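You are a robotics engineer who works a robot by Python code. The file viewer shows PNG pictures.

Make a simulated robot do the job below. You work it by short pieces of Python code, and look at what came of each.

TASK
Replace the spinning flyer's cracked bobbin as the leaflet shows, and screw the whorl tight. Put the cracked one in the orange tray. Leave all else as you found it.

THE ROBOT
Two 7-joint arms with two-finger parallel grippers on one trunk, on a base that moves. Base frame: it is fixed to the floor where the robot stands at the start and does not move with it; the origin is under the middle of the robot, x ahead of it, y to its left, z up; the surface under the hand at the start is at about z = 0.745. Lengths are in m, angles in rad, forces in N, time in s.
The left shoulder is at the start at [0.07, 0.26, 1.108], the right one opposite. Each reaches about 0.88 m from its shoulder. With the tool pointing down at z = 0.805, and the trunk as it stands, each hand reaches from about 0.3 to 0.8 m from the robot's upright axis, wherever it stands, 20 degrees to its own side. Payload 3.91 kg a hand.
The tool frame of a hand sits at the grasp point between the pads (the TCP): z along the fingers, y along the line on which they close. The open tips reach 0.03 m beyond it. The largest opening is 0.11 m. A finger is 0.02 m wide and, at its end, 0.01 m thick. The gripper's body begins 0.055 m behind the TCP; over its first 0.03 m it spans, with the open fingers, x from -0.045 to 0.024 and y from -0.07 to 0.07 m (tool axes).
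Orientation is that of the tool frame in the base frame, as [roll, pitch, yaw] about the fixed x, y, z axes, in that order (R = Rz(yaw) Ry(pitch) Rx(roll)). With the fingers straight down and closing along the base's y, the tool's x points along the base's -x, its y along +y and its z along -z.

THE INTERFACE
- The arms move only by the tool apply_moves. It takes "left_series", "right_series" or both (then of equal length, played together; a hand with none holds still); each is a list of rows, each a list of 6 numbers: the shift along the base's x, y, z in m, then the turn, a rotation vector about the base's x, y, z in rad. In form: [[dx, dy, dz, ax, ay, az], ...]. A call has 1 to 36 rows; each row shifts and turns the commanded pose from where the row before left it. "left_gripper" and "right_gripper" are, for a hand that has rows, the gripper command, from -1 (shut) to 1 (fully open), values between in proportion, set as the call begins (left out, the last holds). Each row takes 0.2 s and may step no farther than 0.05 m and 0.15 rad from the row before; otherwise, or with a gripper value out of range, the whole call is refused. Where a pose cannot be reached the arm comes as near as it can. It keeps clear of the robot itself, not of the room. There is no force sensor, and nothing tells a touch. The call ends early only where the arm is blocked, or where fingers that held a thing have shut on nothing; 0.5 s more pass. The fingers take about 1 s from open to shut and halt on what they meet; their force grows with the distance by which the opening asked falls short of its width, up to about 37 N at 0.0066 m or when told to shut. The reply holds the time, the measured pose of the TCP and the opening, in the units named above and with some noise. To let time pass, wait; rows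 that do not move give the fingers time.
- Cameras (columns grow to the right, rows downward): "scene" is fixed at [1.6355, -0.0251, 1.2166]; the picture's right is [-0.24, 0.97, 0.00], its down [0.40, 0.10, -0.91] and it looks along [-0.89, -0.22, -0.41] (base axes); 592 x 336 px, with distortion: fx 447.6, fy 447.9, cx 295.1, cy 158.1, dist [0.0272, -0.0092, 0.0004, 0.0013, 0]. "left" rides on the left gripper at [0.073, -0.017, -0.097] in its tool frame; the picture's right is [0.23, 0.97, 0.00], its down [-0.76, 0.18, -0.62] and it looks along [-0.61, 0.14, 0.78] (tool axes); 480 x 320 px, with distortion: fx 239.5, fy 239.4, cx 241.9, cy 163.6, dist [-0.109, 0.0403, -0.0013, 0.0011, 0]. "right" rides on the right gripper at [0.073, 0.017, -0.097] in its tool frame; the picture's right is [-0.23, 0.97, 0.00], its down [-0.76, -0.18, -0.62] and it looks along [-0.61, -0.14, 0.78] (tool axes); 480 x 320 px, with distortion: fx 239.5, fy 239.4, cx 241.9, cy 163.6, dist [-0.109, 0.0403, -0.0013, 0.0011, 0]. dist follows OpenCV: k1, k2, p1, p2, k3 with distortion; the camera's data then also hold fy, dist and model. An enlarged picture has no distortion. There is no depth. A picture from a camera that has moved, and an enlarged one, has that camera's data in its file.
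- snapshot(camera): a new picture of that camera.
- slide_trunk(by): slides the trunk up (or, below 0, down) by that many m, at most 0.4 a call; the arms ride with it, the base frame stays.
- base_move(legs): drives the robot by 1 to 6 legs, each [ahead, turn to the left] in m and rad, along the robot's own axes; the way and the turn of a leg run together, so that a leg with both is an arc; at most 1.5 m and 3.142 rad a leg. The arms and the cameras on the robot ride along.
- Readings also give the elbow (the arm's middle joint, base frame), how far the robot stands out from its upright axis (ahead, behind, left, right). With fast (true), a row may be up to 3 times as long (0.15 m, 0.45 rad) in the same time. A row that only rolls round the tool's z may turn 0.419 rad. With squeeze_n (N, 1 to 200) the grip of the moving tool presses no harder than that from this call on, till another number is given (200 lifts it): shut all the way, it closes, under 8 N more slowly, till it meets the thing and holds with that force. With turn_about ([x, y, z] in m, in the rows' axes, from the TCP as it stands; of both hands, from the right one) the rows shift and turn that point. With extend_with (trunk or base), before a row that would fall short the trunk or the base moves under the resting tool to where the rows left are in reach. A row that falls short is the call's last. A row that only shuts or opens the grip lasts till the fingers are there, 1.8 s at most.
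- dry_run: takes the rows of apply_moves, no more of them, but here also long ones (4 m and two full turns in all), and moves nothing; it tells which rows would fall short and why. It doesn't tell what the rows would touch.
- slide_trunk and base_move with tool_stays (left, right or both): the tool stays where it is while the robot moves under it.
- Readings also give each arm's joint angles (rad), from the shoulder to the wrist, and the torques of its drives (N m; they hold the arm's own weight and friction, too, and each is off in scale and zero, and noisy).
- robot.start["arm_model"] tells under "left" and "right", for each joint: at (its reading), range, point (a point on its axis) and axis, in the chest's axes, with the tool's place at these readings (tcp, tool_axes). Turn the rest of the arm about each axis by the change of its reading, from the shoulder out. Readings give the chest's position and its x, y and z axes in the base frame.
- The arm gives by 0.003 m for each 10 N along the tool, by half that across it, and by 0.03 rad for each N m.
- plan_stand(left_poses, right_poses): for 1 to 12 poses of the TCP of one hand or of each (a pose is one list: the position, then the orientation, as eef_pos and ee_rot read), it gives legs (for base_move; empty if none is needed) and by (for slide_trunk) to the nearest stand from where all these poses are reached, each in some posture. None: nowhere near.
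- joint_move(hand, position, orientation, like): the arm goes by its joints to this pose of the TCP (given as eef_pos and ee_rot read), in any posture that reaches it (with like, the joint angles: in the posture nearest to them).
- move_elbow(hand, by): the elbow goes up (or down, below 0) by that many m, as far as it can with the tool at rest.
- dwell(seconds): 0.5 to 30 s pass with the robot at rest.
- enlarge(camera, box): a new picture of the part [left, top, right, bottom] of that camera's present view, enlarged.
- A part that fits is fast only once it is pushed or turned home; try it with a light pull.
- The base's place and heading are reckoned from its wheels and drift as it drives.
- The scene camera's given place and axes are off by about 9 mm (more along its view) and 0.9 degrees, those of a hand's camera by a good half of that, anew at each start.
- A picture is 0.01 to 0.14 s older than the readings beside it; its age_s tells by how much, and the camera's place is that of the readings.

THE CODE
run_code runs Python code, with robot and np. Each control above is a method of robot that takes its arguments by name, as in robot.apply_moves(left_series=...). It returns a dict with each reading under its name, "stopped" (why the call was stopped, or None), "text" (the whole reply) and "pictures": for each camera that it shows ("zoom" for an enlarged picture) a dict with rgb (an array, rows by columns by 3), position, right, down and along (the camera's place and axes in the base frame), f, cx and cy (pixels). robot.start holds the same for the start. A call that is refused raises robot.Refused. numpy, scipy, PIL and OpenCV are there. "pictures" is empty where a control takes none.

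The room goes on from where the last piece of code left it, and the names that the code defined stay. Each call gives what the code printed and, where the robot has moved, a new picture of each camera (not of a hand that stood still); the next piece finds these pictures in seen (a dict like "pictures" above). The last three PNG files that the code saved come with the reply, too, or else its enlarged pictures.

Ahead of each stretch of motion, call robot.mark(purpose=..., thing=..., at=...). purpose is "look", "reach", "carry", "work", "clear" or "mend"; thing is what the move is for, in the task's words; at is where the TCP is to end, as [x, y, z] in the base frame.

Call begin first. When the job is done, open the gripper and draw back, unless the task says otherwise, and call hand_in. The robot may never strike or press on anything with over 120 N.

Request:
begin()

```text
The code runs in /workdir/runs/start0.
t: 0.0
left_eef_pos: [0.3842, 0.0415, 1.066]
left_ee_rot: [-3.14, 0.0, -3.141]
left_grip_width: 0.1102
left_joint angles: [2.169, 0.154, -1.485, 2.002, -1.459, 0.609, -2.805]
left_joint torques: [16.93, 3.33, 6.13, -3.49, 0.04, -0.16, 0.01]
left_elbow: [0.3823, 0.2878, 1.3235]
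right_eef_pos: [0.4515, -0.4192, 1.0141]
right_ee_rot: [-3.141, 0.001, 3.141]
right_grip_width: 0.1101
right_joint angles: [-0.49, 2.388, 0.452, 1.977, -1.079, 0.555, 2.508]
right_joint torques: [12.09, 10.13, 7.12, -4.17, -0.11, 0.04, -0.08]
right_elbow: [0.2286, -0.5089, 1.3457]
trunk travel left (down, up): [-0.618, 0.322]
robot x, y, heading: [-0.0023, 0.0005, 0.003]
stands out: [0.504, 0.284, 0.352, 0.593]
chest position: [0.0004, 0.0007, 1.1093]
chest axes: [[1.0, 0.0, -0.0002], [0.0, 1.0, 0.0002], [0.0002, -0.0002, 1.0]]
at 0 s; pictures: scene, right, left
```

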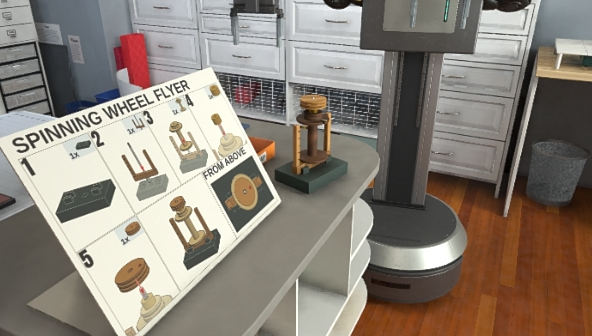

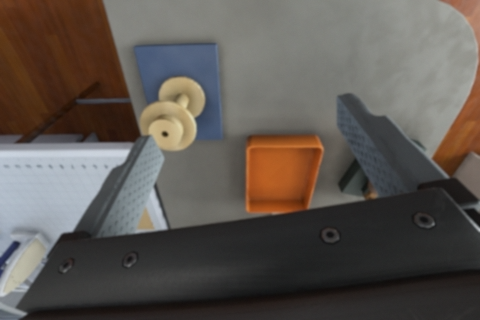

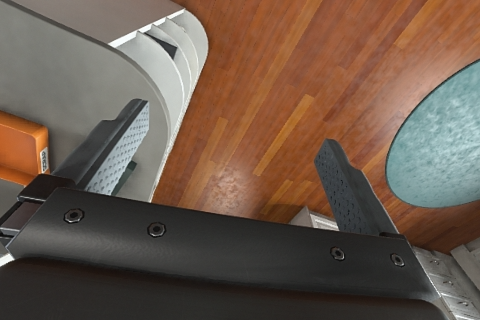

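```python
from PIL import Image
def sv(a,n): Image.fromarray(np.asarray(a).astype(np.uint8)).save(n)
print(robot.start.keys())
r=robot.enlarge(camera="scene",box=[0,60,290,336]); z=r['pictures']['zoom']; print({k:v for k,v in z.items() if k!='rgb'}, z['rgb'].shape); sv(z['rgb'],'a.png')
r=robot.enlarge(camera="scene",box=[250,80,370,200]); zf=r['pictures']['zoom']; sv(zf['rgb'],'b.png')
print({k:v for k,v in zf.items() if k!='rgb'}, zf['rgb'].shape)
for c,p in robot.start['pictures'].items(): print(c,{k:v for k,v in p.items() if k!='rgb'})
```

```text
dict_keys(['stopped', 'text', 't', 'left_eef_pos', 'left_ee_rot', 'left_grip_width', 'left_joint angles', 'left_joint torques', 'left_elbow', 'right_eef_pos', 'right_ee_rot', 'right_grip_width', 'right_joint angles', 'right_joint torques', 'right_elbow', 'trunk travel left (down, up)', 'robot x, y, heading', 'stands out', 'chest position', 'chest axes', 'pictures', 'arm_model'])
{'position': array([ 1.6355, -0.0251,  1.2166]), 'right': array([-0.2364,  0.9717,  0.    ]), 'down': array([ 0.3995,  0.0972, -0.9116]), 'along': array([-0.8857, -0.2155, -0.4111]), 'f': 544.7, 'cx': 382.9, 'cy': 119.1, 'age_s': 0.087} (335, 592, 3)
{'position': array([ 1.6355, -0.0251,  1.2166]), 'right': array([-0.2364,  0.9717,  0.    ]), 'down': array([ 0.3995,  0.0972, -0.9116]), 'along': array([-0.8857, -0.2155, -0.4111]), 'f': 1250.0, 'cx': 254.3, 'cy': 217.7, 'age_s': 0.087} (335, 592, 3)
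scene {'position': array([ 1.6355, -0.0251,  1.2166]), 'right': array([-0.2364,  0.9717,  0.    ]), 'down': array([ 0.3995,  0.0972, -0.9116]), 'along': array([-0.8857, -0.2155, -0.4111]), 'f': 447.6, 'cx': 295.1, 'cy': 158.1, 'fy': 447.9, 'dist': array([ 0.0272, -0.0092,  0.0004,  0.0013,  0.    ]), 'model': 'radial', 'age_s': 0.087}
right {'position': array([ 0.3782, -0.4012,  1.1123]), 'right': array([ 2.255e-01,  9.742e-01, -6.000e-04]), 'down': array([ 0.7614, -0.1758,  0.6239]), 'along': array([ 0.6077, -0.1411, -0.7815]), 'f': 239.5, 'cx': 241.9, 'cy': 163.6, 'fy': 239.4, 'dist': array([-0.109 ,  0.0403, -0.0013,  0.0011,  0.    ]), 'model': 'radial', 'age_s': 0.047}
left {'position': array([0.3117, 0.0255, 1.1646]), 'right': array([-0.2281,  0.9737,  0.001 ]), 'down': array([0.7611, 0.1777, 0.6238]), 'along': array([ 0.6072,  0.1431, -0.7816]), 'f': 239.5, 'cx': 241.9, 'cy': 163.6, 'fy': 239.4, 'dist': array([-0.109 ,  0.0403, -0.0013,  0.0011,  0.    ]), 'model': 'radial', 'age_s': 0.034}
at 0 s; pictures: a.png, b.png
```

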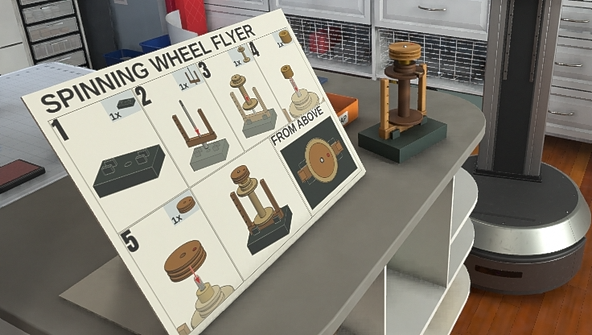

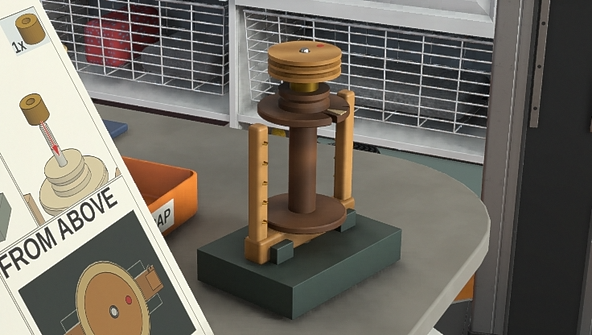

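```python
def zoom(cam,box,name=None,up=1):
    z=robot.enlarge(camera=cam,box=list(box))['pictures']['zoom']
    if name:
        im=Image.fromarray(z['rgb']); 
        if up!=1: im=im.resize((int(im.width*up),int(im.height*up)),Image.LANCZOS)
        im.save(name)
    return z
a=zoom('scene',[80,105,200,215]); b=zoom('scene',[150,85,260,180]); c=zoom('scene',[70,215,200,336]); d=zoom('scene',[145,180,245,280]); e=zoom('scene',[195,145,290,240]); f=zoom('scene',[15,130,130,240])
sv(np.vstack([np.hstack([f['rgb'],a['rgb']]),np.hstack([b['rgb'],c['rgb']]),np.hstack([d['rgb'],e['rgb']])]),'a.png')
z1=zoom('scene',[275,88,350,144],'b.png',2)
z2=zoom('scene',[275,140,350,196],'c.png',2)
```

```text
at 0 s; pictures: a.png, b.png, c.png
```

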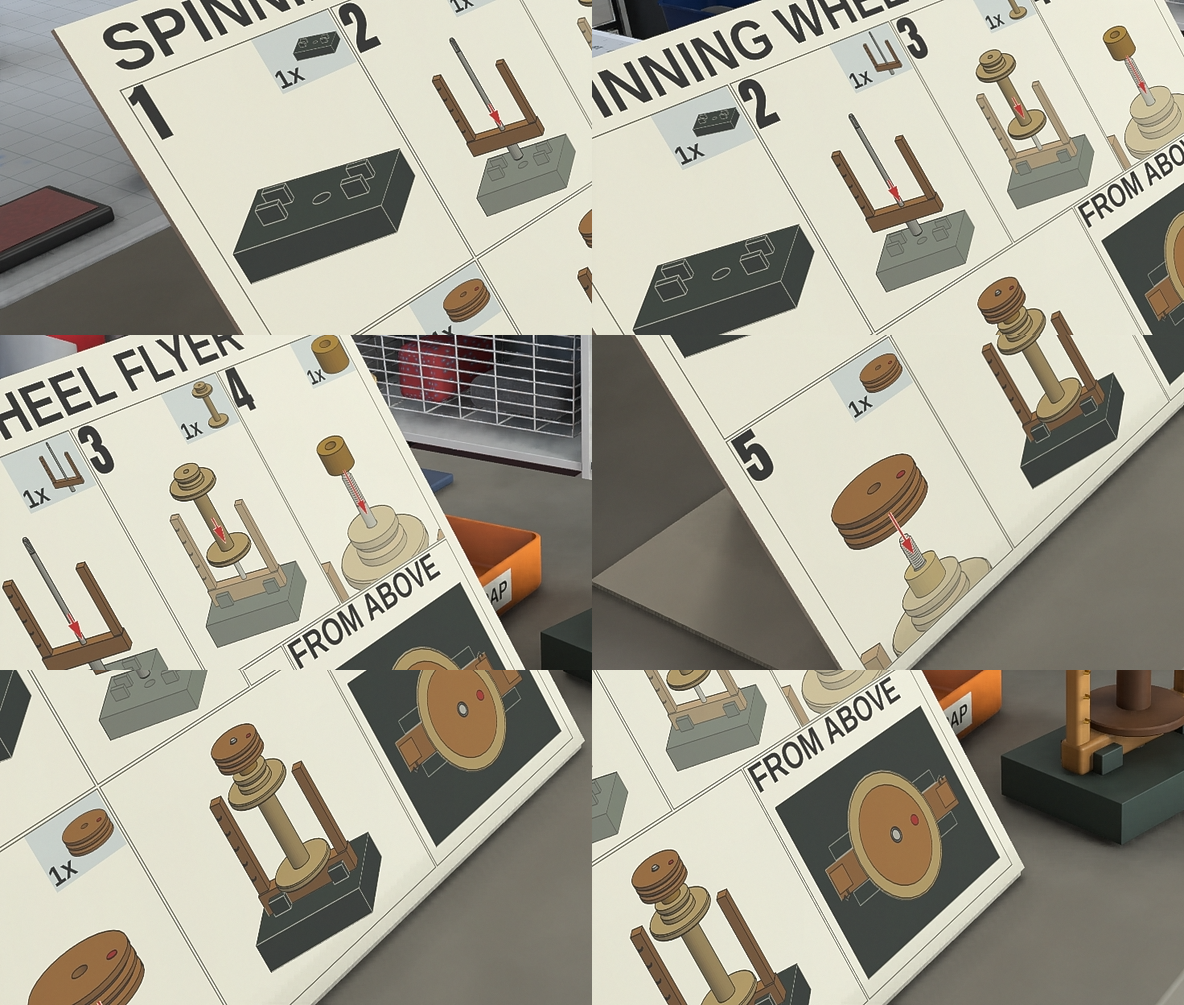

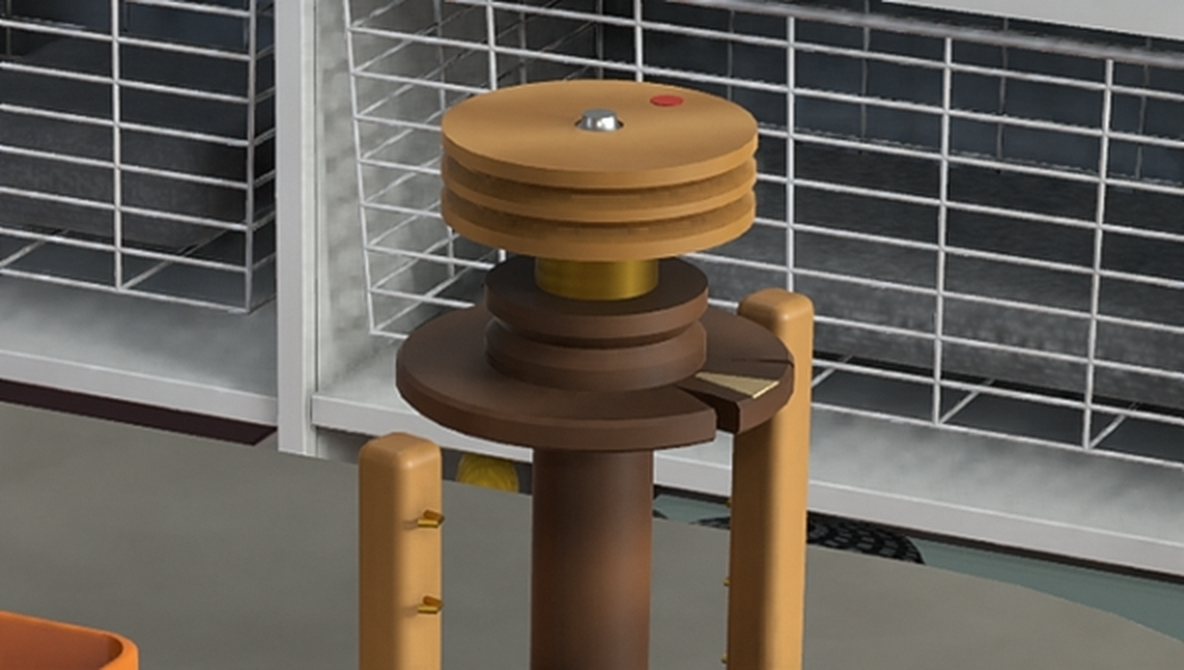

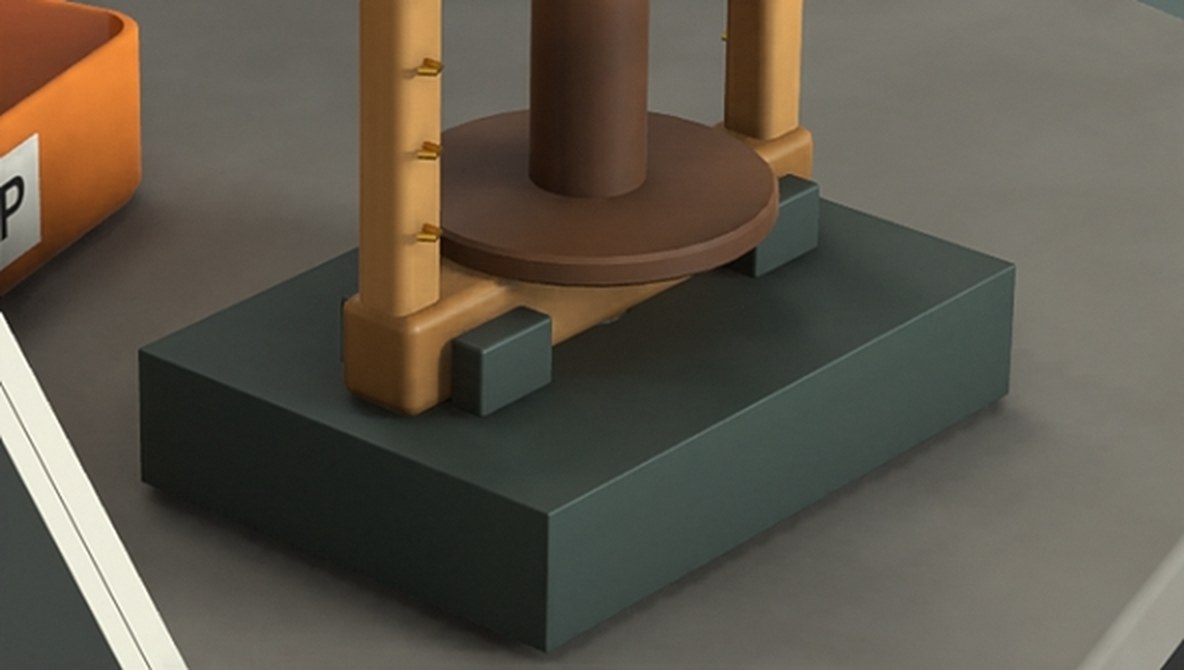

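```python
a=zoom('scene',[100,250,180,325]); b=zoom('scene',[195,105,250,160]); 
sv(np.hstack([a['rgb'],b['rgb']]),'a.png')
Image.open('a.png').resize((1776,502),Image.LANCZOS).save('a.png')
zb=zoom('right',[115,35,265,165],'b.png',2)
zt=zoom('right',[230,110,420,230],'c.png',2)
print({k:v for k,v in zb.items() if k!='rgb'}, zb['rgb'].shape)
print(robot.start['arm_model'])
```

```text
{'position': array([ 0.3782, -0.4012,  1.1123]), 'right': array([ 2.255e-01,  9.742e-01, -6.000e-04]), 'down': array([ 0.7614, -0.1758,  0.6239]), 'along': array([ 0.6077, -0.1411, -0.7815]), 'f': 559.0, 'cx': 368.8, 'cy': 316.4, 'age_s': 0.047} (320, 480, 3)
{'left': {'at': [2.16997, 0.15411, -1.4858, 2.00172, -1.45997, 0.60842, -2.80387], 'range': [[-1.15192, 2.96706], [-0.40143, 2.56563], [-2.56563, 2.56563], [0.03491, 2.51327], [-1.46608, 1.46608], [-2.00713, 2.00713], [-3.00197, 3.00197]], 'point': [[0.0698, 0.188, 0.0001], [0.0698, 0.2603, 0.0], [0.1625, 0.2778, 0.0633], [0.381, 0.2879, 0.2158], [0.3424, 0.057, 0.2125], [0.3843, 0.0423, 0.1489], [0.3843, 0.0423, 0.0939]], 'axis': [[0.0, -1.0, 0.0002], [-0.5641, 0.0001, 0.8257], [-0.816, -0.1535, -0.5574], [0.5728, -0.084, -0.8154], [-0.7741, 0.2718, -0.5718], [0.3314, 0.9435, -0.0001], [-0.0001, 0.0002, 1.0]], 'slides': [False, False, False, False, False, False, False], 'tcp': [0.3843, 0.0423, -0.0411], 'tool_axes': [[-1.0, 0.0001, -0.0001], [0.0001, 1.0, -0.0002], [0.0001, -0.0002, -1.0]]}, 'right': {'at': [-0.48956, 2.38848, 0.45204, 1.97728, -1.07914, 0.55554, 2.50821], 'range': [[-1.15192, 2.96706], [-0.40143, 2.56563], [-2.56563, 2.56563], [0.03491, 2.51327], [-1.46608, 1.46608], [-2.00713, 2.00713], [-3.00197, 3.00197]], 'point': [[0.0698, -0.1876, 0.0001], [0.0698, -0.26, 0.0001], [0.1088, -0.3376, 0.0732], [0.2286, -0.5088, 0.2389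], [0.4175, -0.3938, 0.1622], [0.4506, -0.418, 0.0964], [0.4506, -0.4181, 0.0414]], 'axis': [[0.0, -1.0, 0.0002], [-0.8826, 0.0001, 0.4701], [0.343, -0.6838, 0.644], [-0.0962, 0.6564, 0.7482], [0.6844, -0.5022, 0.5286], [0.5916, 0.8062, -0.0002], [0.001, -0.0009, -1.0]], 'slides': [False, False, False, False, False, False, False], 'tcp': [0.4507, -0.4182, -0.0936], 'tool_axes': [[-1.0, -0.0002, -0.001], [-0.0002, 1.0, -0.0009], [0.001, -0.0009, -1.0]]}}
at 0 s; pictures: a.png, b.png, c.png
```

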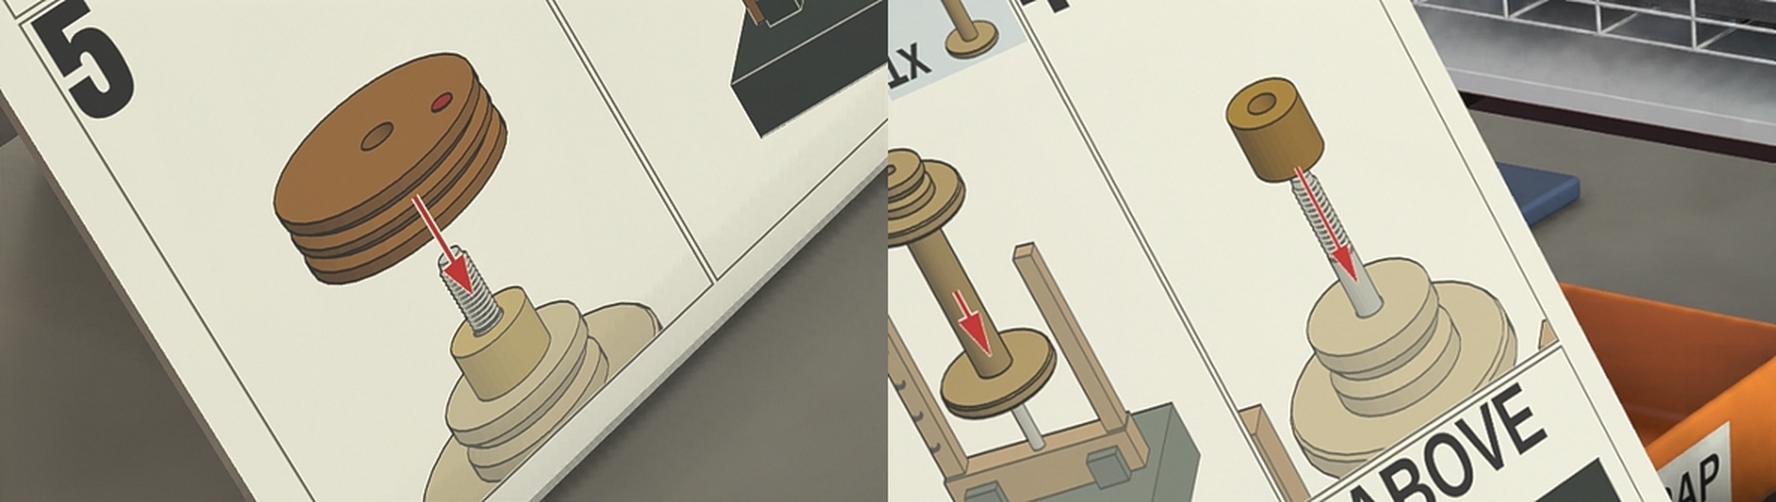

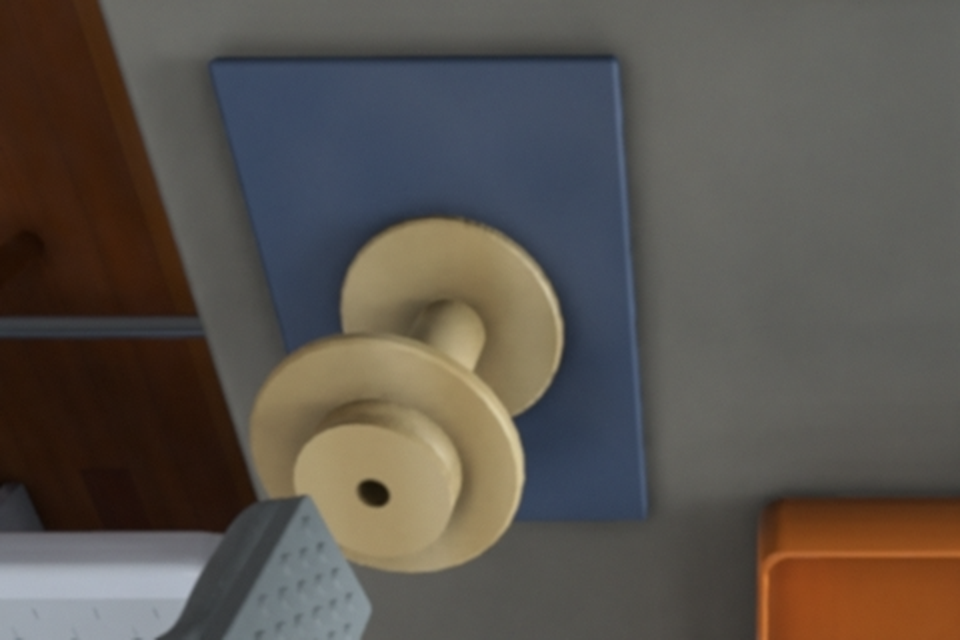

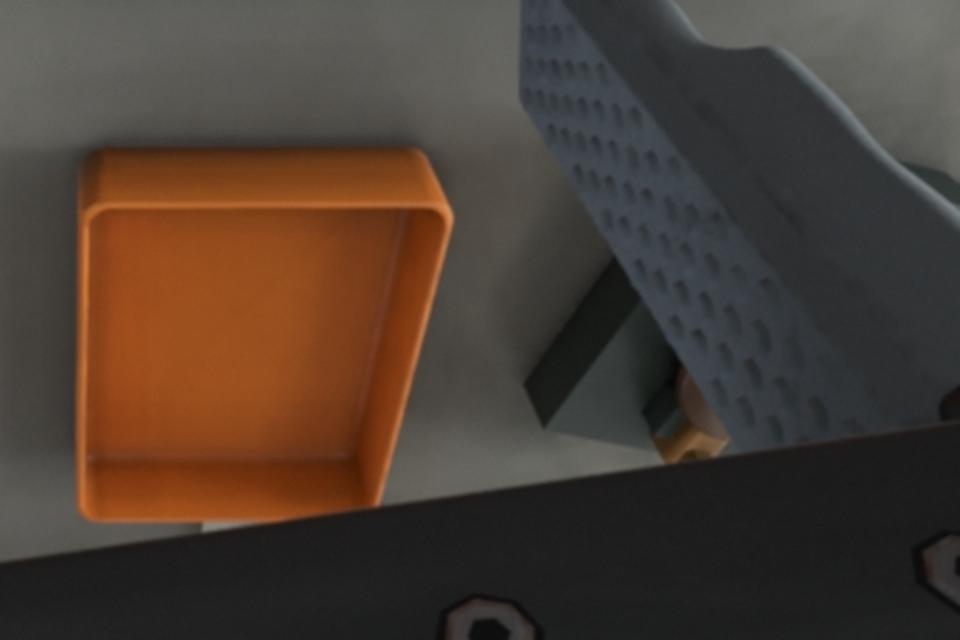

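```python
import cv2
from scipy.spatial.transform import Rotation as Rot
np.set_printoptions(precision=4,suppress=True)
def ray(p,u,v):
    if 'dist' in p and p.get('dist') is not None:
        K=np.array([[p['f'],0,p['cx']],[0,p.get('fy',p['f']),p['cy']],[0,0,1]])
        x,y=cv2.undistortPoints(np.array([[[u,v]]],float),K,np.array(p['dist'],float))[0,0]
    else: x,y=(u-p['cx'])/p['f'],(v-p['cy'])/p['f']
    d=x*np.array(p['right'])+y*np.array(p['down'])+np.array(p['along'])
    return np.array(p['position']),d/np.linalg.norm(d)
def onz(p,u,v,z):
    o,d=ray(p,u,v); return o+d*(z-o[2])/d[2]
def proj(p,X):
    X=np.atleast_2d(X)-p['position']
    c=np.stack([X@p['right'],X@p['down'],X@p['along']],1)
    if 'dist' in p and p.get('dist') is not None:
        K=np.array([[p['f'],0,p['cx']],[0,p.get('fy',p['f']),p['cy']],[0,0,1]])
        return cv2.projectPoints(c,np.zeros(3),np.zeros(3),K,np.array(p['dist'],float))[0][:,0]
    return np.stack([p['f']*c[:,0]/c[:,2]+p['cx'],p['f']*c[:,1]/c[:,2]+p['cy']],1)
def tri(rs):
    A=np.zeros((3,3));b=np.zeros(3)
    for o,d in rs:
        M=np.eye(3)-np.outer(d,d);A+=M;b+=M@o
    X=np.linalg.solve(A,b)
    return X,[np.linalg.norm(np.cross(X-o,d)) for o,d in rs]
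print(z1['f'],z2['f'])
print('base bottom corners scene',[onz(z2,u/2,v/2,0.747) for u,v in [(141,483),(547,652),(1009,393)]])
print('base top corners scene',[onz(z2,u/2,v/2,0.78) for u,v in [(139,350),(548,514),(1015,265)]])
print('right: base corner bottom',onz(zt,525/2,386/2,0.747),'top',onz(zt,546/2,428/2,0.78))
print(tri([ray(zt,546/2,428/2),ray(z2,139/2,350/2)]),tri([ray(zt,525/2,386/2),ray(z2,141/2,483/2)]))
print('mat',[onz(zb,u/2,v/2,0.75) for u,v in [(210,62),(618,58),(648,518)]])
print('bobbin bottom',onz(zb,452/2,322/2,0.756))
print('tray rim',[onz(zt,u/2,v/2,0.79) for u,v in [(82,205),(455,205),(380,515),(78,522)]])
print('tray floor',[onz(zt,u/2,v/2,0.747) for u,v in [(85,150),(425,150),(358,458),(88,458)]])
a=zoom('scene',[128,280,158,305],'a.png',2); b=zoom('scene',[207,118,237,140],'b.png',2)
```

```text
2677.8 2673.7
base bottom corners scene [array([ 0.756 , -0.2873,  0.747 ]), array([ 0.8031, -0.1974,  0.747 ]), array([ 0.6775, -0.1302,  0.747 ])]
base top corners scene [array([ 0.7652, -0.2844,  0.78  ]), array([ 0.8124, -0.1956,  0.78  ]), array([ 0.6882, -0.1292,  0.78  ])]
right: base corner bottom [ 0.763  -0.2803  0.747 ] top [ 0.7547 -0.2823  0.78  ]
(array([ 0.7587, -0.2837,  0.7771]), [np.float64(0.0025328269165336282), np.float64(0.002532826916533421)]) (array([ 0.7607, -0.2835,  0.7499]), [np.float64(0.002317571124341314), np.float64(0.002317571124341167)])
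mat [array([ 0.4153, -0.5696,  0.75  ]), array([ 0.4413, -0.4521,  0.75  ]), array([ 0.5974, -0.4874,  0.75  ])]
bobbin bottom [ 0.5045 -0.5285  0.756 ]
tray rim [array([ 0.5964, -0.4433,  0.79  ]), array([ 0.625 , -0.3196,  0.79  ]), array([ 0.7821, -0.3532,  0.79  ]), array([ 0.7575, -0.4801,  0.79  ])]
tray floor [array([ 0.6015, -0.4426,  0.747 ]), array([ 0.63  , -0.3192,  0.747 ]), array([ 0.7929, -0.3546,  0.747 ]), array([ 0.7648, -0.4763,  0.747 ])]
at 0 s; pictures: a.png, b.png
```

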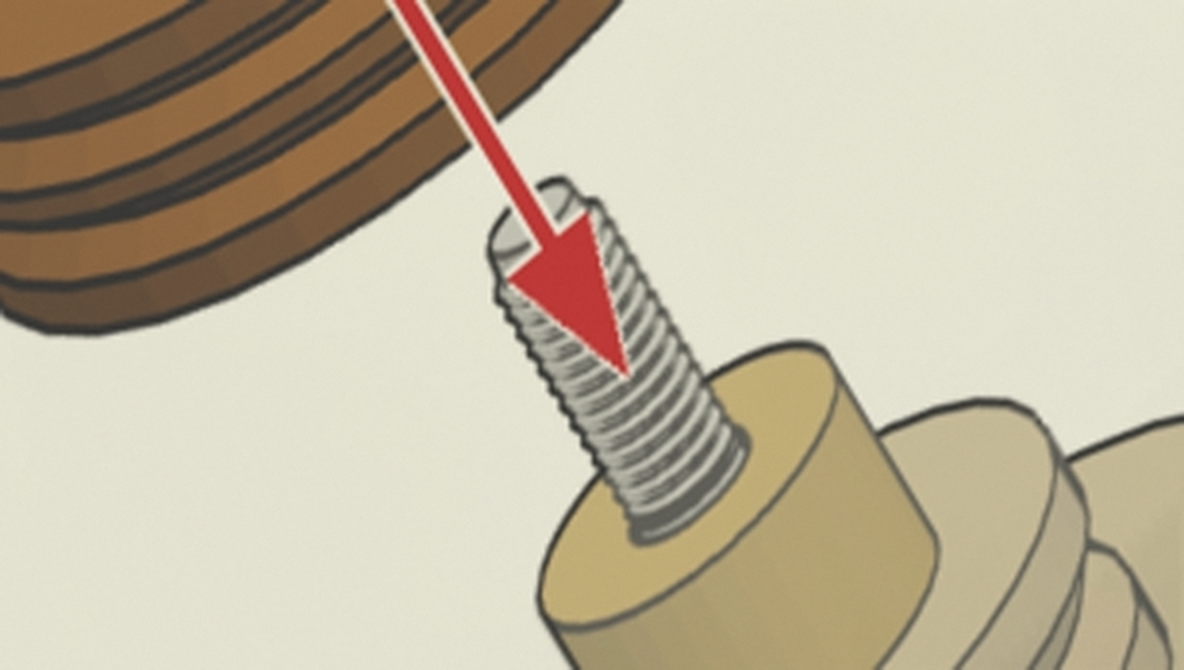

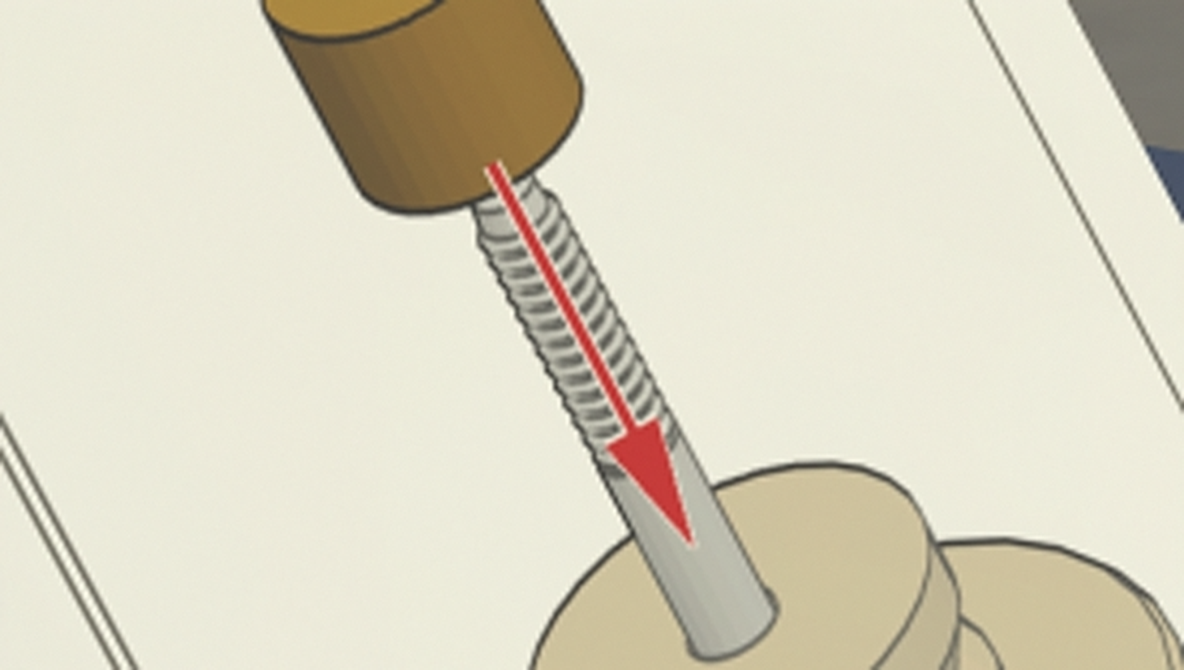

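```python
def onaxis(p,u,v,xy):
    o,d=ray(p,u,v); t=np.dot(np.array(xy)-o[:2],d[:2])/np.dot(d[:2],d[:2]); return o+t*d,t
ax=(0.720,-0.208)
for n,(u,v) in dict(tip=(599,114),whorl_top=(600,125),whorl_bot=(598,208),pulley_top=(596,284),flange_top=(595,360),flange_bot=(595,383)).items():
    print(n,onaxis(z1,u/2,v/2,ax))
for n,(u,v) in dict(lowflange_top=(588,178),lowflange_bot=(588,203),base_top=(585,305)).items():
    print(n,onaxis(z2,u/2,v/2,ax))
for n,w,t in [('whorl',316,.96),('spacer',122,.965),('pulley',223,.97),('flange',399,.975),('core',119,.99)]: print(n,w/2/z1['f']*t)
zg=zoom('scene',[215,0,305,55],'a.png',2)
print(proj(zg,[[0.4515,-0.4192-0.055,1.0141-0.03],[0.4515,-0.4192+0.055,1.0141-0.03]])*2)
p=robot.snapshot(camera='right')['pictures']['right']; Image.fromarray(p['rgb']).resize((1440,960),Image.LANCZOS).save('b.png')
print(proj(p,[[0.4515+dx,-0.4192+dy,1.0141-0.03] for dx in(-.01,.01) for dy in (-.055,.055)])*3)
p0=p
p=robot.snapshot(camera='scene')['pictures']['scene']; Image.fromarray(p['rgb']).resize((1184,672),Image.LANCZOS).save('c.png')
ps0=p
print('leaflet bottom', onz(p,281,202,0.747),onz(p,142,336,0.747),onz(p,27,304,0.747))
```

```text
tip (array([ 0.72 , -0.208,  0.939]), np.float64(0.9740020240150743))
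whorl_top (array([ 0.72  , -0.2078,  0.9369]), np.float64(0.9745876242066964))
whorl_bot (array([ 0.72  , -0.2079,  0.9213]), np.float64(0.9791746270850112))
pulley_top (array([ 0.72  , -0.2081,  0.9069]), np.float64(0.9836303082101476))
flange_top (array([ 0.72  , -0.208 ,  0.8922]), np.float64(0.9883349063841643))
flange_bot (array([ 0.72  , -0.2079,  0.8878]), np.float64(0.9898084193212863))
lowflange_top (array([ 0.72  , -0.2079,  0.804 ]), np.float64(1.020719882535785))
lowflange_bot (array([ 0.72  , -0.2078,  0.7987]), np.float64(1.0228429101329835))
base_top (array([ 0.72  , -0.208 ,  0.7772]), np.float64(1.0318364026440234))
whorl 0.05664351333183956
spacer 0.021982597654791245
pulley 0.040389498842333255
flange 0.07263892000896258
core 0.021997535290163565
[[330.4003 583.1374]
 [798.2336 605.0736]]
[[456.6841 400.82  ]
 [991.5712 288.7966]
 [495.4735 474.2864]
 [992.5026 378.6732]]
leaflet bottom [ 0.8481 -0.2471  0.747 ] [ 1.241  -0.3345  0.747 ] [ 1.225  -0.5322  0.747 ]
at 0 s; pictures: a.png, b.png, c.png
```

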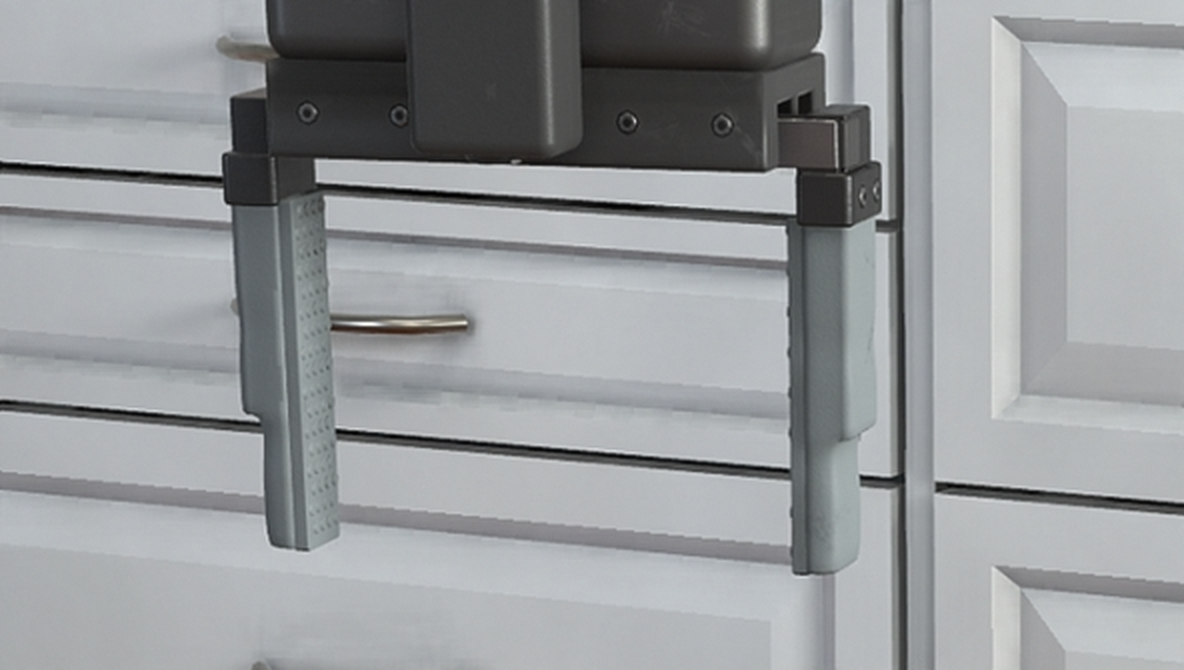

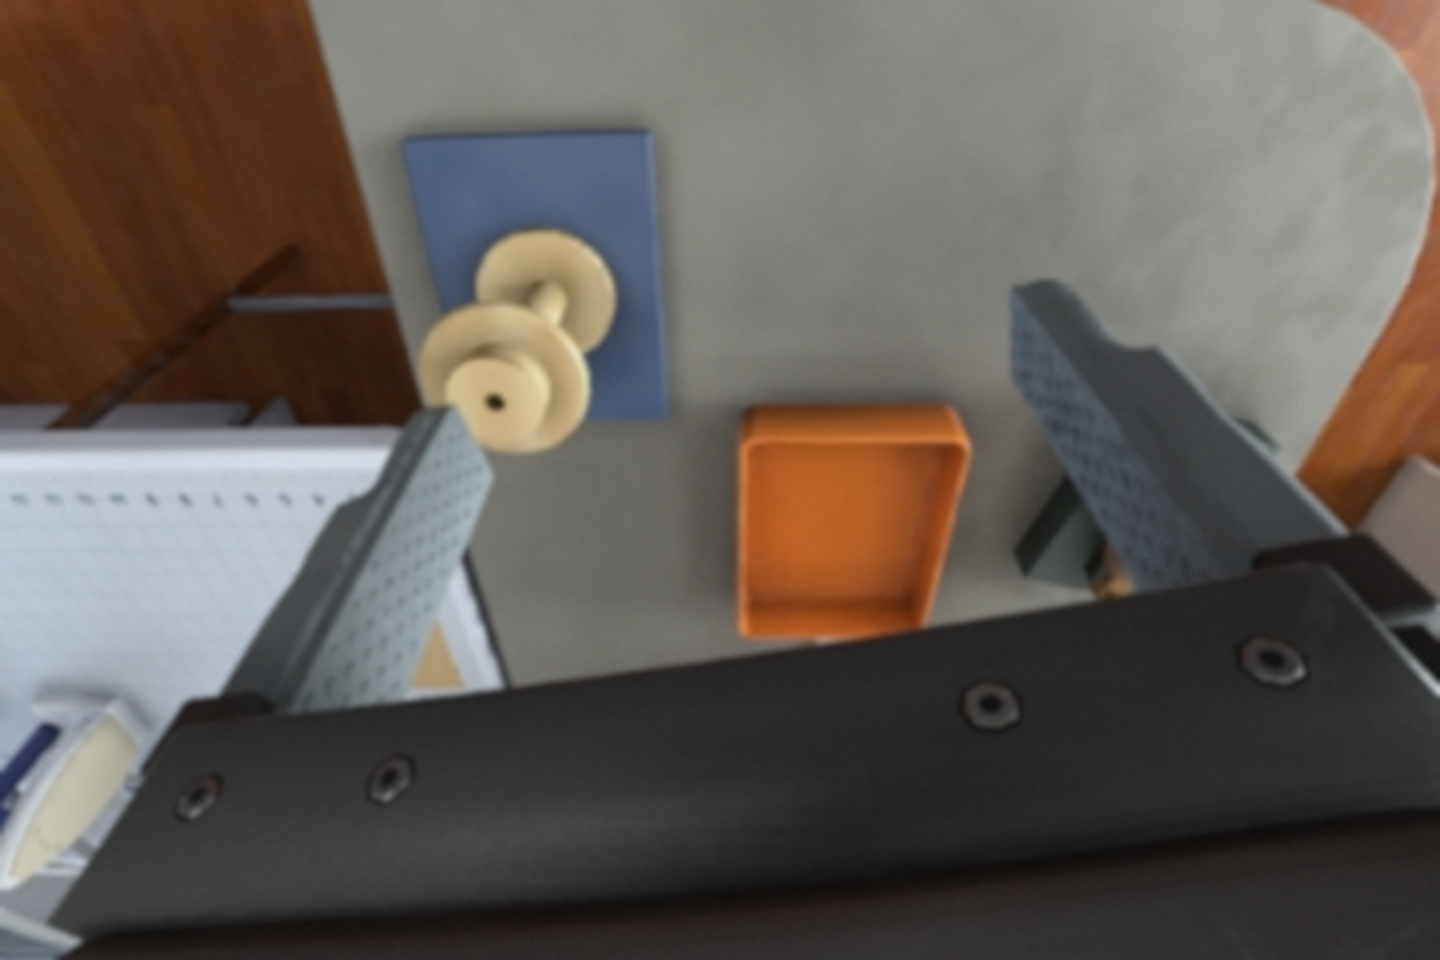

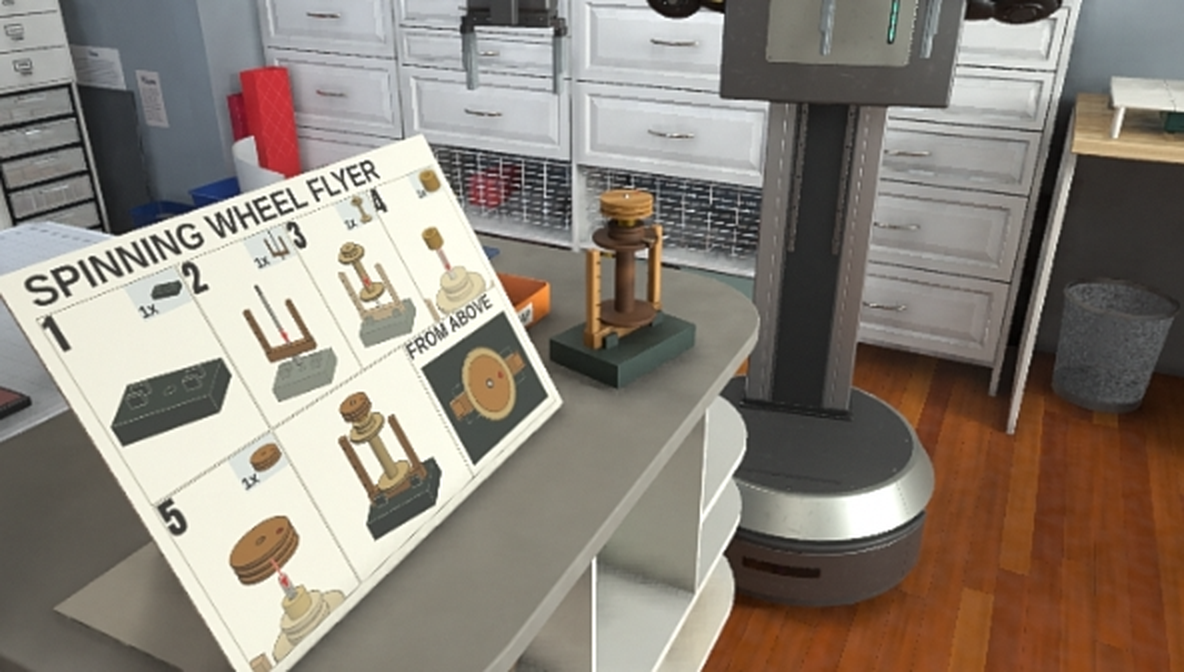

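```python
r=robot.snapshot(camera='right'); print(r.keys()); print(r['text'])
r=robot.dry_run(right_series=[[0.2685,0.211,-0.01,0,0,0],[0,0,-0.05,0,0,0]]+[[0,0,0,0,0,0.4]]*16); print(r['text'])
r=robot.dry_run(right_series=[[0.2685,0.211,-0.01,0,0,0],[0,0,-0.05,0,0,0]]+[[0,0,0,0,0,-0.2]]*16); print(r['text'])
r=robot.dry_run(right_series=[[0.2685,0.211,-0.01,0,0,0],[0,0,-0.1,0,0,0],[0,0,0.2,0,0,0]]); print(r['text'])
r=robot.dry_run(left_series=[[0.336,-0.25,-0.06,0,0,0],[0,0,-0.06,0,0,0]]); print(r['text'])
o,d=ray(ps0,211,67); n=np.array([0.976,-0.217,0]); t=np.dot(np.array([0.848,-0.247,0.747])-o,n)/np.dot(d,n); print('leaflet top corner',o+t*d)
```

```text
dict_keys(['stopped', 'text', 'taken', 'pictures'])
taken
right hand would fall short: row 1, 2, 3, 4, 5, 6, 7, 8, 9, 10, 11, 12, 13, 14, 15, 16, 17, 18 (row 1: joint 2, 5 at its end (1 is at the shoulder); short by 0.192 m and 0.0 rad; another posture of the arm reaches the last pose; with extend_with the robot looks for a place from which the rows are in reach)
right hand would fall short: row 1, 2, 3, 4, 5, 6, 7, 8, 9, 10, 11, 12, 13, 14, 15, 16, 17, 18 (row 1: joint 2, 5 at its end (1 is at the shoulder); short by 0.192 m and 0.0 rad; another posture of the arm reaches the last pose; with extend_with the robot looks for a place from which the rows are in reach)
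right hand would fall short: row 1, 2, 3 (row 1: joint 2, 5 at its end (1 is at the shoulder); short by 0.192 m and 0.0 rad; another posture of the arm reaches the last pose; with extend_with the robot looks for a place from which the rows are in reach)
left hand would fall short: row 1, 2 (row 1: the arm would meet the robot's body; short by 0.243 m and 0.0 rad; no clear posture reaches the last pose from here; with extend_with the robot looks for a place from which the rows are in reach)
leaflet top corner [ 0.8147 -0.3967  1.0156]
at 0 s; pictures: scene
```

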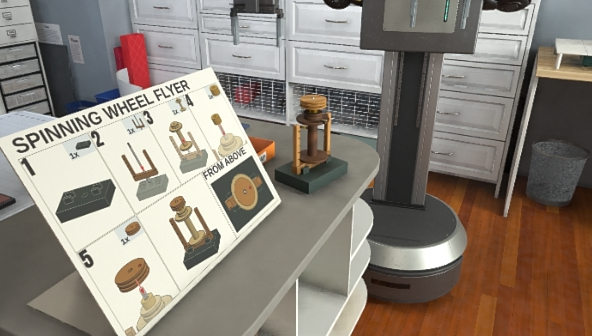

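```python
from scipy.optimize import least_squares, minimize
AM=robot.start['arm_model']
def fk(hand,q,chest=np.array([0.0004,0.0007,1.1093]),full=False):
    m=AM[hand]; R=np.eye(3); t=np.zeros(3); pts=[]; axs=[]
    for i in range(7):
        a=np.array(m['axis'][i]);a/=np.linalg.norm(a); p=np.array(m['point'][i])
        pts.append(R@p+t+chest); axs.append(R@a)
        Ri=Rot.from_rotvec(a*(q[i]-m['at'][i])).as_matrix()
        t=t+R@(p-Ri@p); R=R@Ri
    P=R@np.array(m['tcp'])+t+chest; Rt=R@np.array(m['tool_axes']).T
    return (P,Rt,np.array(pts),np.array(axs)) if full else (P,Rt)
R0=np.diag([-1.,1,-1])
def Rz(a): return Rot.from_rotvec([0,0,a]).as_matrix()
rng=np.array(AM['right']['range'])
def ik_margin(hand,P,q0,chest):
    # tool down, yaw free; maximise smallest margin of joints 1..6
    def con(x):
        p,R=fk(hand,np.r_[x[:6],0],chest); return np.r_[(p-P)*5,R[0,2],R[1,2]]
    def ine(x): return np.r_[x[:6]-rng[:6,0]-x[6],rng[:6,1]-x[:6]-x[6]]
    s=minimize(lambda x:-x[6],np.r_[q0[:6],0],constraints=[{'type':'eq','fun':con},{'type':'ineq','fun':ine}],method='SLSQP',options=dict(maxiter=100))
    return s.x,np.abs(con(s.x)).max()
qR=np.array(robot.start['right_joint angles']); print(fk('right',qR))
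qn=np.array([1.6,0.6,-1.2,1.3,-1.0,0.6,0])
T=dict(fl_lo=(0.72,-0.208,0.91),fl_hi=(0.72,-0.208,1.07),tray=(0.69,-0.398,0.87),new=(0.505,-0.528,0.87),set=(0.55,-0.25,0.78))
for dx,dz in [(0,0),(0,0.1),(0,0.2),(0.12,0),(0.12,0.1)]:
    ch=np.array([dx,0,1.1093+dz]); print('chest',ch)
    for n,P in T.items():
        a,e=ik_margin('right',np.array(P),qR,ch); b,e2=ik_margin('right',np.array(P),qn,ch)
        print(' ',n,'flip',round(a[6],2),round(e,3),'| normal',b.round(2),round(e2,3),fk('right',np.r_[b[:6],0],ch,True)[2][3].round(2))
```

```text
(array([ 0.4512, -0.4176,  1.0155]), array([[-1.    , -0.    ,  0.0012],
       [-0.    ,  1.    , -0.0007],
       [-0.0012, -0.0007, -1.    ]]))
chest [0.     0.     1.1093]
  fl_lo flip -0.63 0.0 | normal [ 1.81 -0.08 -2.74  0.54 -0.94  1.1  -0.17] 0.0 [ 0.44 -0.22  1.17]
  fl_hi flip -0.56 0.0 | normal [ 2.06 -0.11 -3.03  0.58 -0.5   1.47 -0.46] 0.0 [ 0.42 -0.22  1.26]
  tray flip -0.28 0.0 | normal [ 1.71  0.24 -2.48  0.45 -1.25  0.84  0.09] 0.0 [ 0.44 -0.33  1.14]
  new flip 0.27 0.0 | normal [ 2.07  1.   -2.34  1.53 -1.24  0.28  0.22] 0.0 [ 0.28 -0.57  1.2 ]
  set flip -0.15 0.0 | normal [ 1.75  0.48 -2.16  1.63 -1.06  0.13  0.41] 0.0 [ 0.42 -0.41  1.16]
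chest [0.     0.     1.2093]
  fl_lo flip -0.63 0.0 | normal [ 1.61 -0.09 -2.72  0.43 -0.87  1.   -0.15] 0.0 [ 0.45 -0.21  1.2 ]
  fl_hi flip -0.64 0.0 | normal [ 1.91 -0.09 -2.83  0.58 -0.86  1.23 -0.27] 0.0 [ 0.43 -0.21  1.31]
  tray flip -0.3 0.0 | normal [ 16.82   2.94  -6.19  30.93  25.13   1.61 -28.41] 0.0 [ 0.39 -0.33  1.02]
  new flip 0.07 0.0 | normal [ 1.76  1.01 -2.21  1.46 -1.11  0.15  0.36] 0.0 [ 0.29 -0.57  1.23]
  set flip -0.29 0.0 | normal [ 1.51  0.45 -2.11  1.46 -1.01  0.01  0.46] 0.0 [ 0.42 -0.4   1.17]
chest [0.     0.     1.3093]
  fl_lo flip -0.63 0.0 | normal [ 1.38 -0.1  -2.98  0.26 -0.39  1.09 -0.41] 0.0 [ 0.43 -0.22  1.21]
  fl_hi flip -0.62 0.0 | normal [ 1.72 -0.08 -2.7   0.49 -0.95  1.04 -0.14] 0.0 [ 0.45 -0.22  1.34]
  tray flip -0.58 0.0 | normal [ 1.31  0.19 -2.83  0.24 -0.48  1.01 -0.27] 0.0 [ 0.42 -0.32  1.18]
  new flip -0.22 0.0 | normal [ 1.45  0.95 -2.07  1.28 -0.97  0.09  0.49] 0.0 [ 0.31 -0.55  1.26]
  set flip -0.48 0.0 | normal [ 1.26  0.38 -2.03  1.17 -0.93 -0.05  0.53] 0.0 [ 0.41 -0.38  1.19]
chest [0.12   0.     1.1093]
  fl_lo flip -0.2 0.0 | normal [ 2.    0.3  -2.21  1.45 -1.11  0.47  0.35] 0.0 [ 0.53 -0.35  1.25]
  fl_hi flip -0.31 0.0 | normal [ 2.3   0.2  -2.32  1.3  -1.22  0.83  0.24] 0.0 [ 0.48 -0.31  1.34]
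  tray flip 0.07 0.0 | normal [ 1.97  0.7  -2.26  1.51 -1.16  0.33  0.3 ] 0.0 [ 0.48 -0.49  1.21]
  new flip 0.49 0.0 | normal [ 2.36  1.3  -2.47  1.98 -1.37  0.12  0.09] 0.0 [ 0.29 -0.62  1.18]
  set flip -0.08 0.0 | normal [ 1.77  0.6  -2.16  2.13 -1.08 -0.1   0.38] 0.0 [ 0.51 -0.45  1.16]
chest [0.12   0.     1.2093]
  fl_lo flip -0.24 0.0 | normal [ 1.79  0.31 -2.17  1.4  -1.07  0.29  0.39] 0.0 [ 0.55 -0.35  1.27]
  fl_hi flip -0.22 0.0 | normal [ 2.12  0.28 -2.24  1.43 -1.14  0.59  0.32] 0.0 [ 0.52 -0.34  1.39]
  tray flip -0.06 0.0 | normal [ 1.72  0.7  -2.18  1.42 -1.08  0.19  0.39] 0.0 [ 0.49 -0.49  1.24]
  new flip 0.3 0.0 | normal [ 1.89  1.31 -2.27  1.9  -1.17 -0.04  0.29] 0.0 [ 0.31 -0.62  1.23]
  set flip -0.24 0.0 | normal [ 1.5   0.58 -2.13  1.94 -1.03 -0.26  0.44] 0.0 [ 0.52 -0.45  1.17]
at 0 s; pictures: none, as the robot has not moved
```

```python
pl=robot.snapshot(camera='left')['pictures']['left']
def topview(ps,z,x0=-0.1,x1=0.9,y0=-0.8,y1=0.4,s=700):
    xs=np.linspace(x1,x0,int((x1-x0)*s)); ys=np.linspace(y1,y0,int((y1-y0)*s))
    X,Y=np.meshgrid(xs,ys,indexing='ij'); P=np.stack([X,Y,np.full_like(X,z)],-1).reshape(-1,3)
    uv=proj(ps,P).reshape(X.shape+(2,)).astype(np.float32)
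    c=P-ps['position']; dep=c@ps['along']; rr=np.hypot(c@ps['right'],c@ps['down'])/np.maximum(dep,1e-6)
    uv[((dep<0.01)|(rr>1.6)).reshape(X.shape)]=-1
    im=cv2.remap(ps['rgb'],uv[...,0],uv[...,1],cv2.INTER_LINEAR)
    for x in np.arange(x0,x1+1e-6,0.1):
        v=int((x1-x)*s); cv2.line(im,(0,v),(im.shape[1],v),(255,255,0),1); cv2.putText(im,'%.1f'%x,(2,v-2),0,0.4,(0,255,255))
    for y in np.arange(y0,y1+1e-6,0.1):
        u=int((y1-y)*s); cv2.line(im,(u,0),(u,im.shape[0]),(255,255,0),1); cv2.putText(im,'%.1f'%y,(u+2,12),0,0.4,(0,255,255))
    return im
sv(np.hstack([topview(pl,0.745),topview(p0,0.745)]),'a.png')
Image.fromarray(pl['rgb']).resize((960,640),Image.LANCZOS).save('b.png')
zoom('scene',[290,130,490,320],'c.png',2)
ps=[[0.72,-0.208,0.91,np.pi,0,np.pi],[0.72,-0.208,1.08,np.pi,0,np.pi],[0.69,-0.398,0.87,np.pi,0,np.pi],[0.505,-0.528,0.87,np.pi,0,np.pi],[0.55,-0.25,0.78,np.pi,0,np.pi]]
print(robot.plan_stand(right_poses=ps))
```

```text
{'stopped': None, 'text': 'legs: [[0.0, 0.464], [0.1677, 0.0], [0.0, -0.464]]\nby: 0.0', 'legs': [[0.0, 0.464], [0.1677, 0.0], [0.0, -0.464]], 'by': 0.0, 'pictures': {}}
at 0 s; pictures: scene, a.png, b.png, c.png
```

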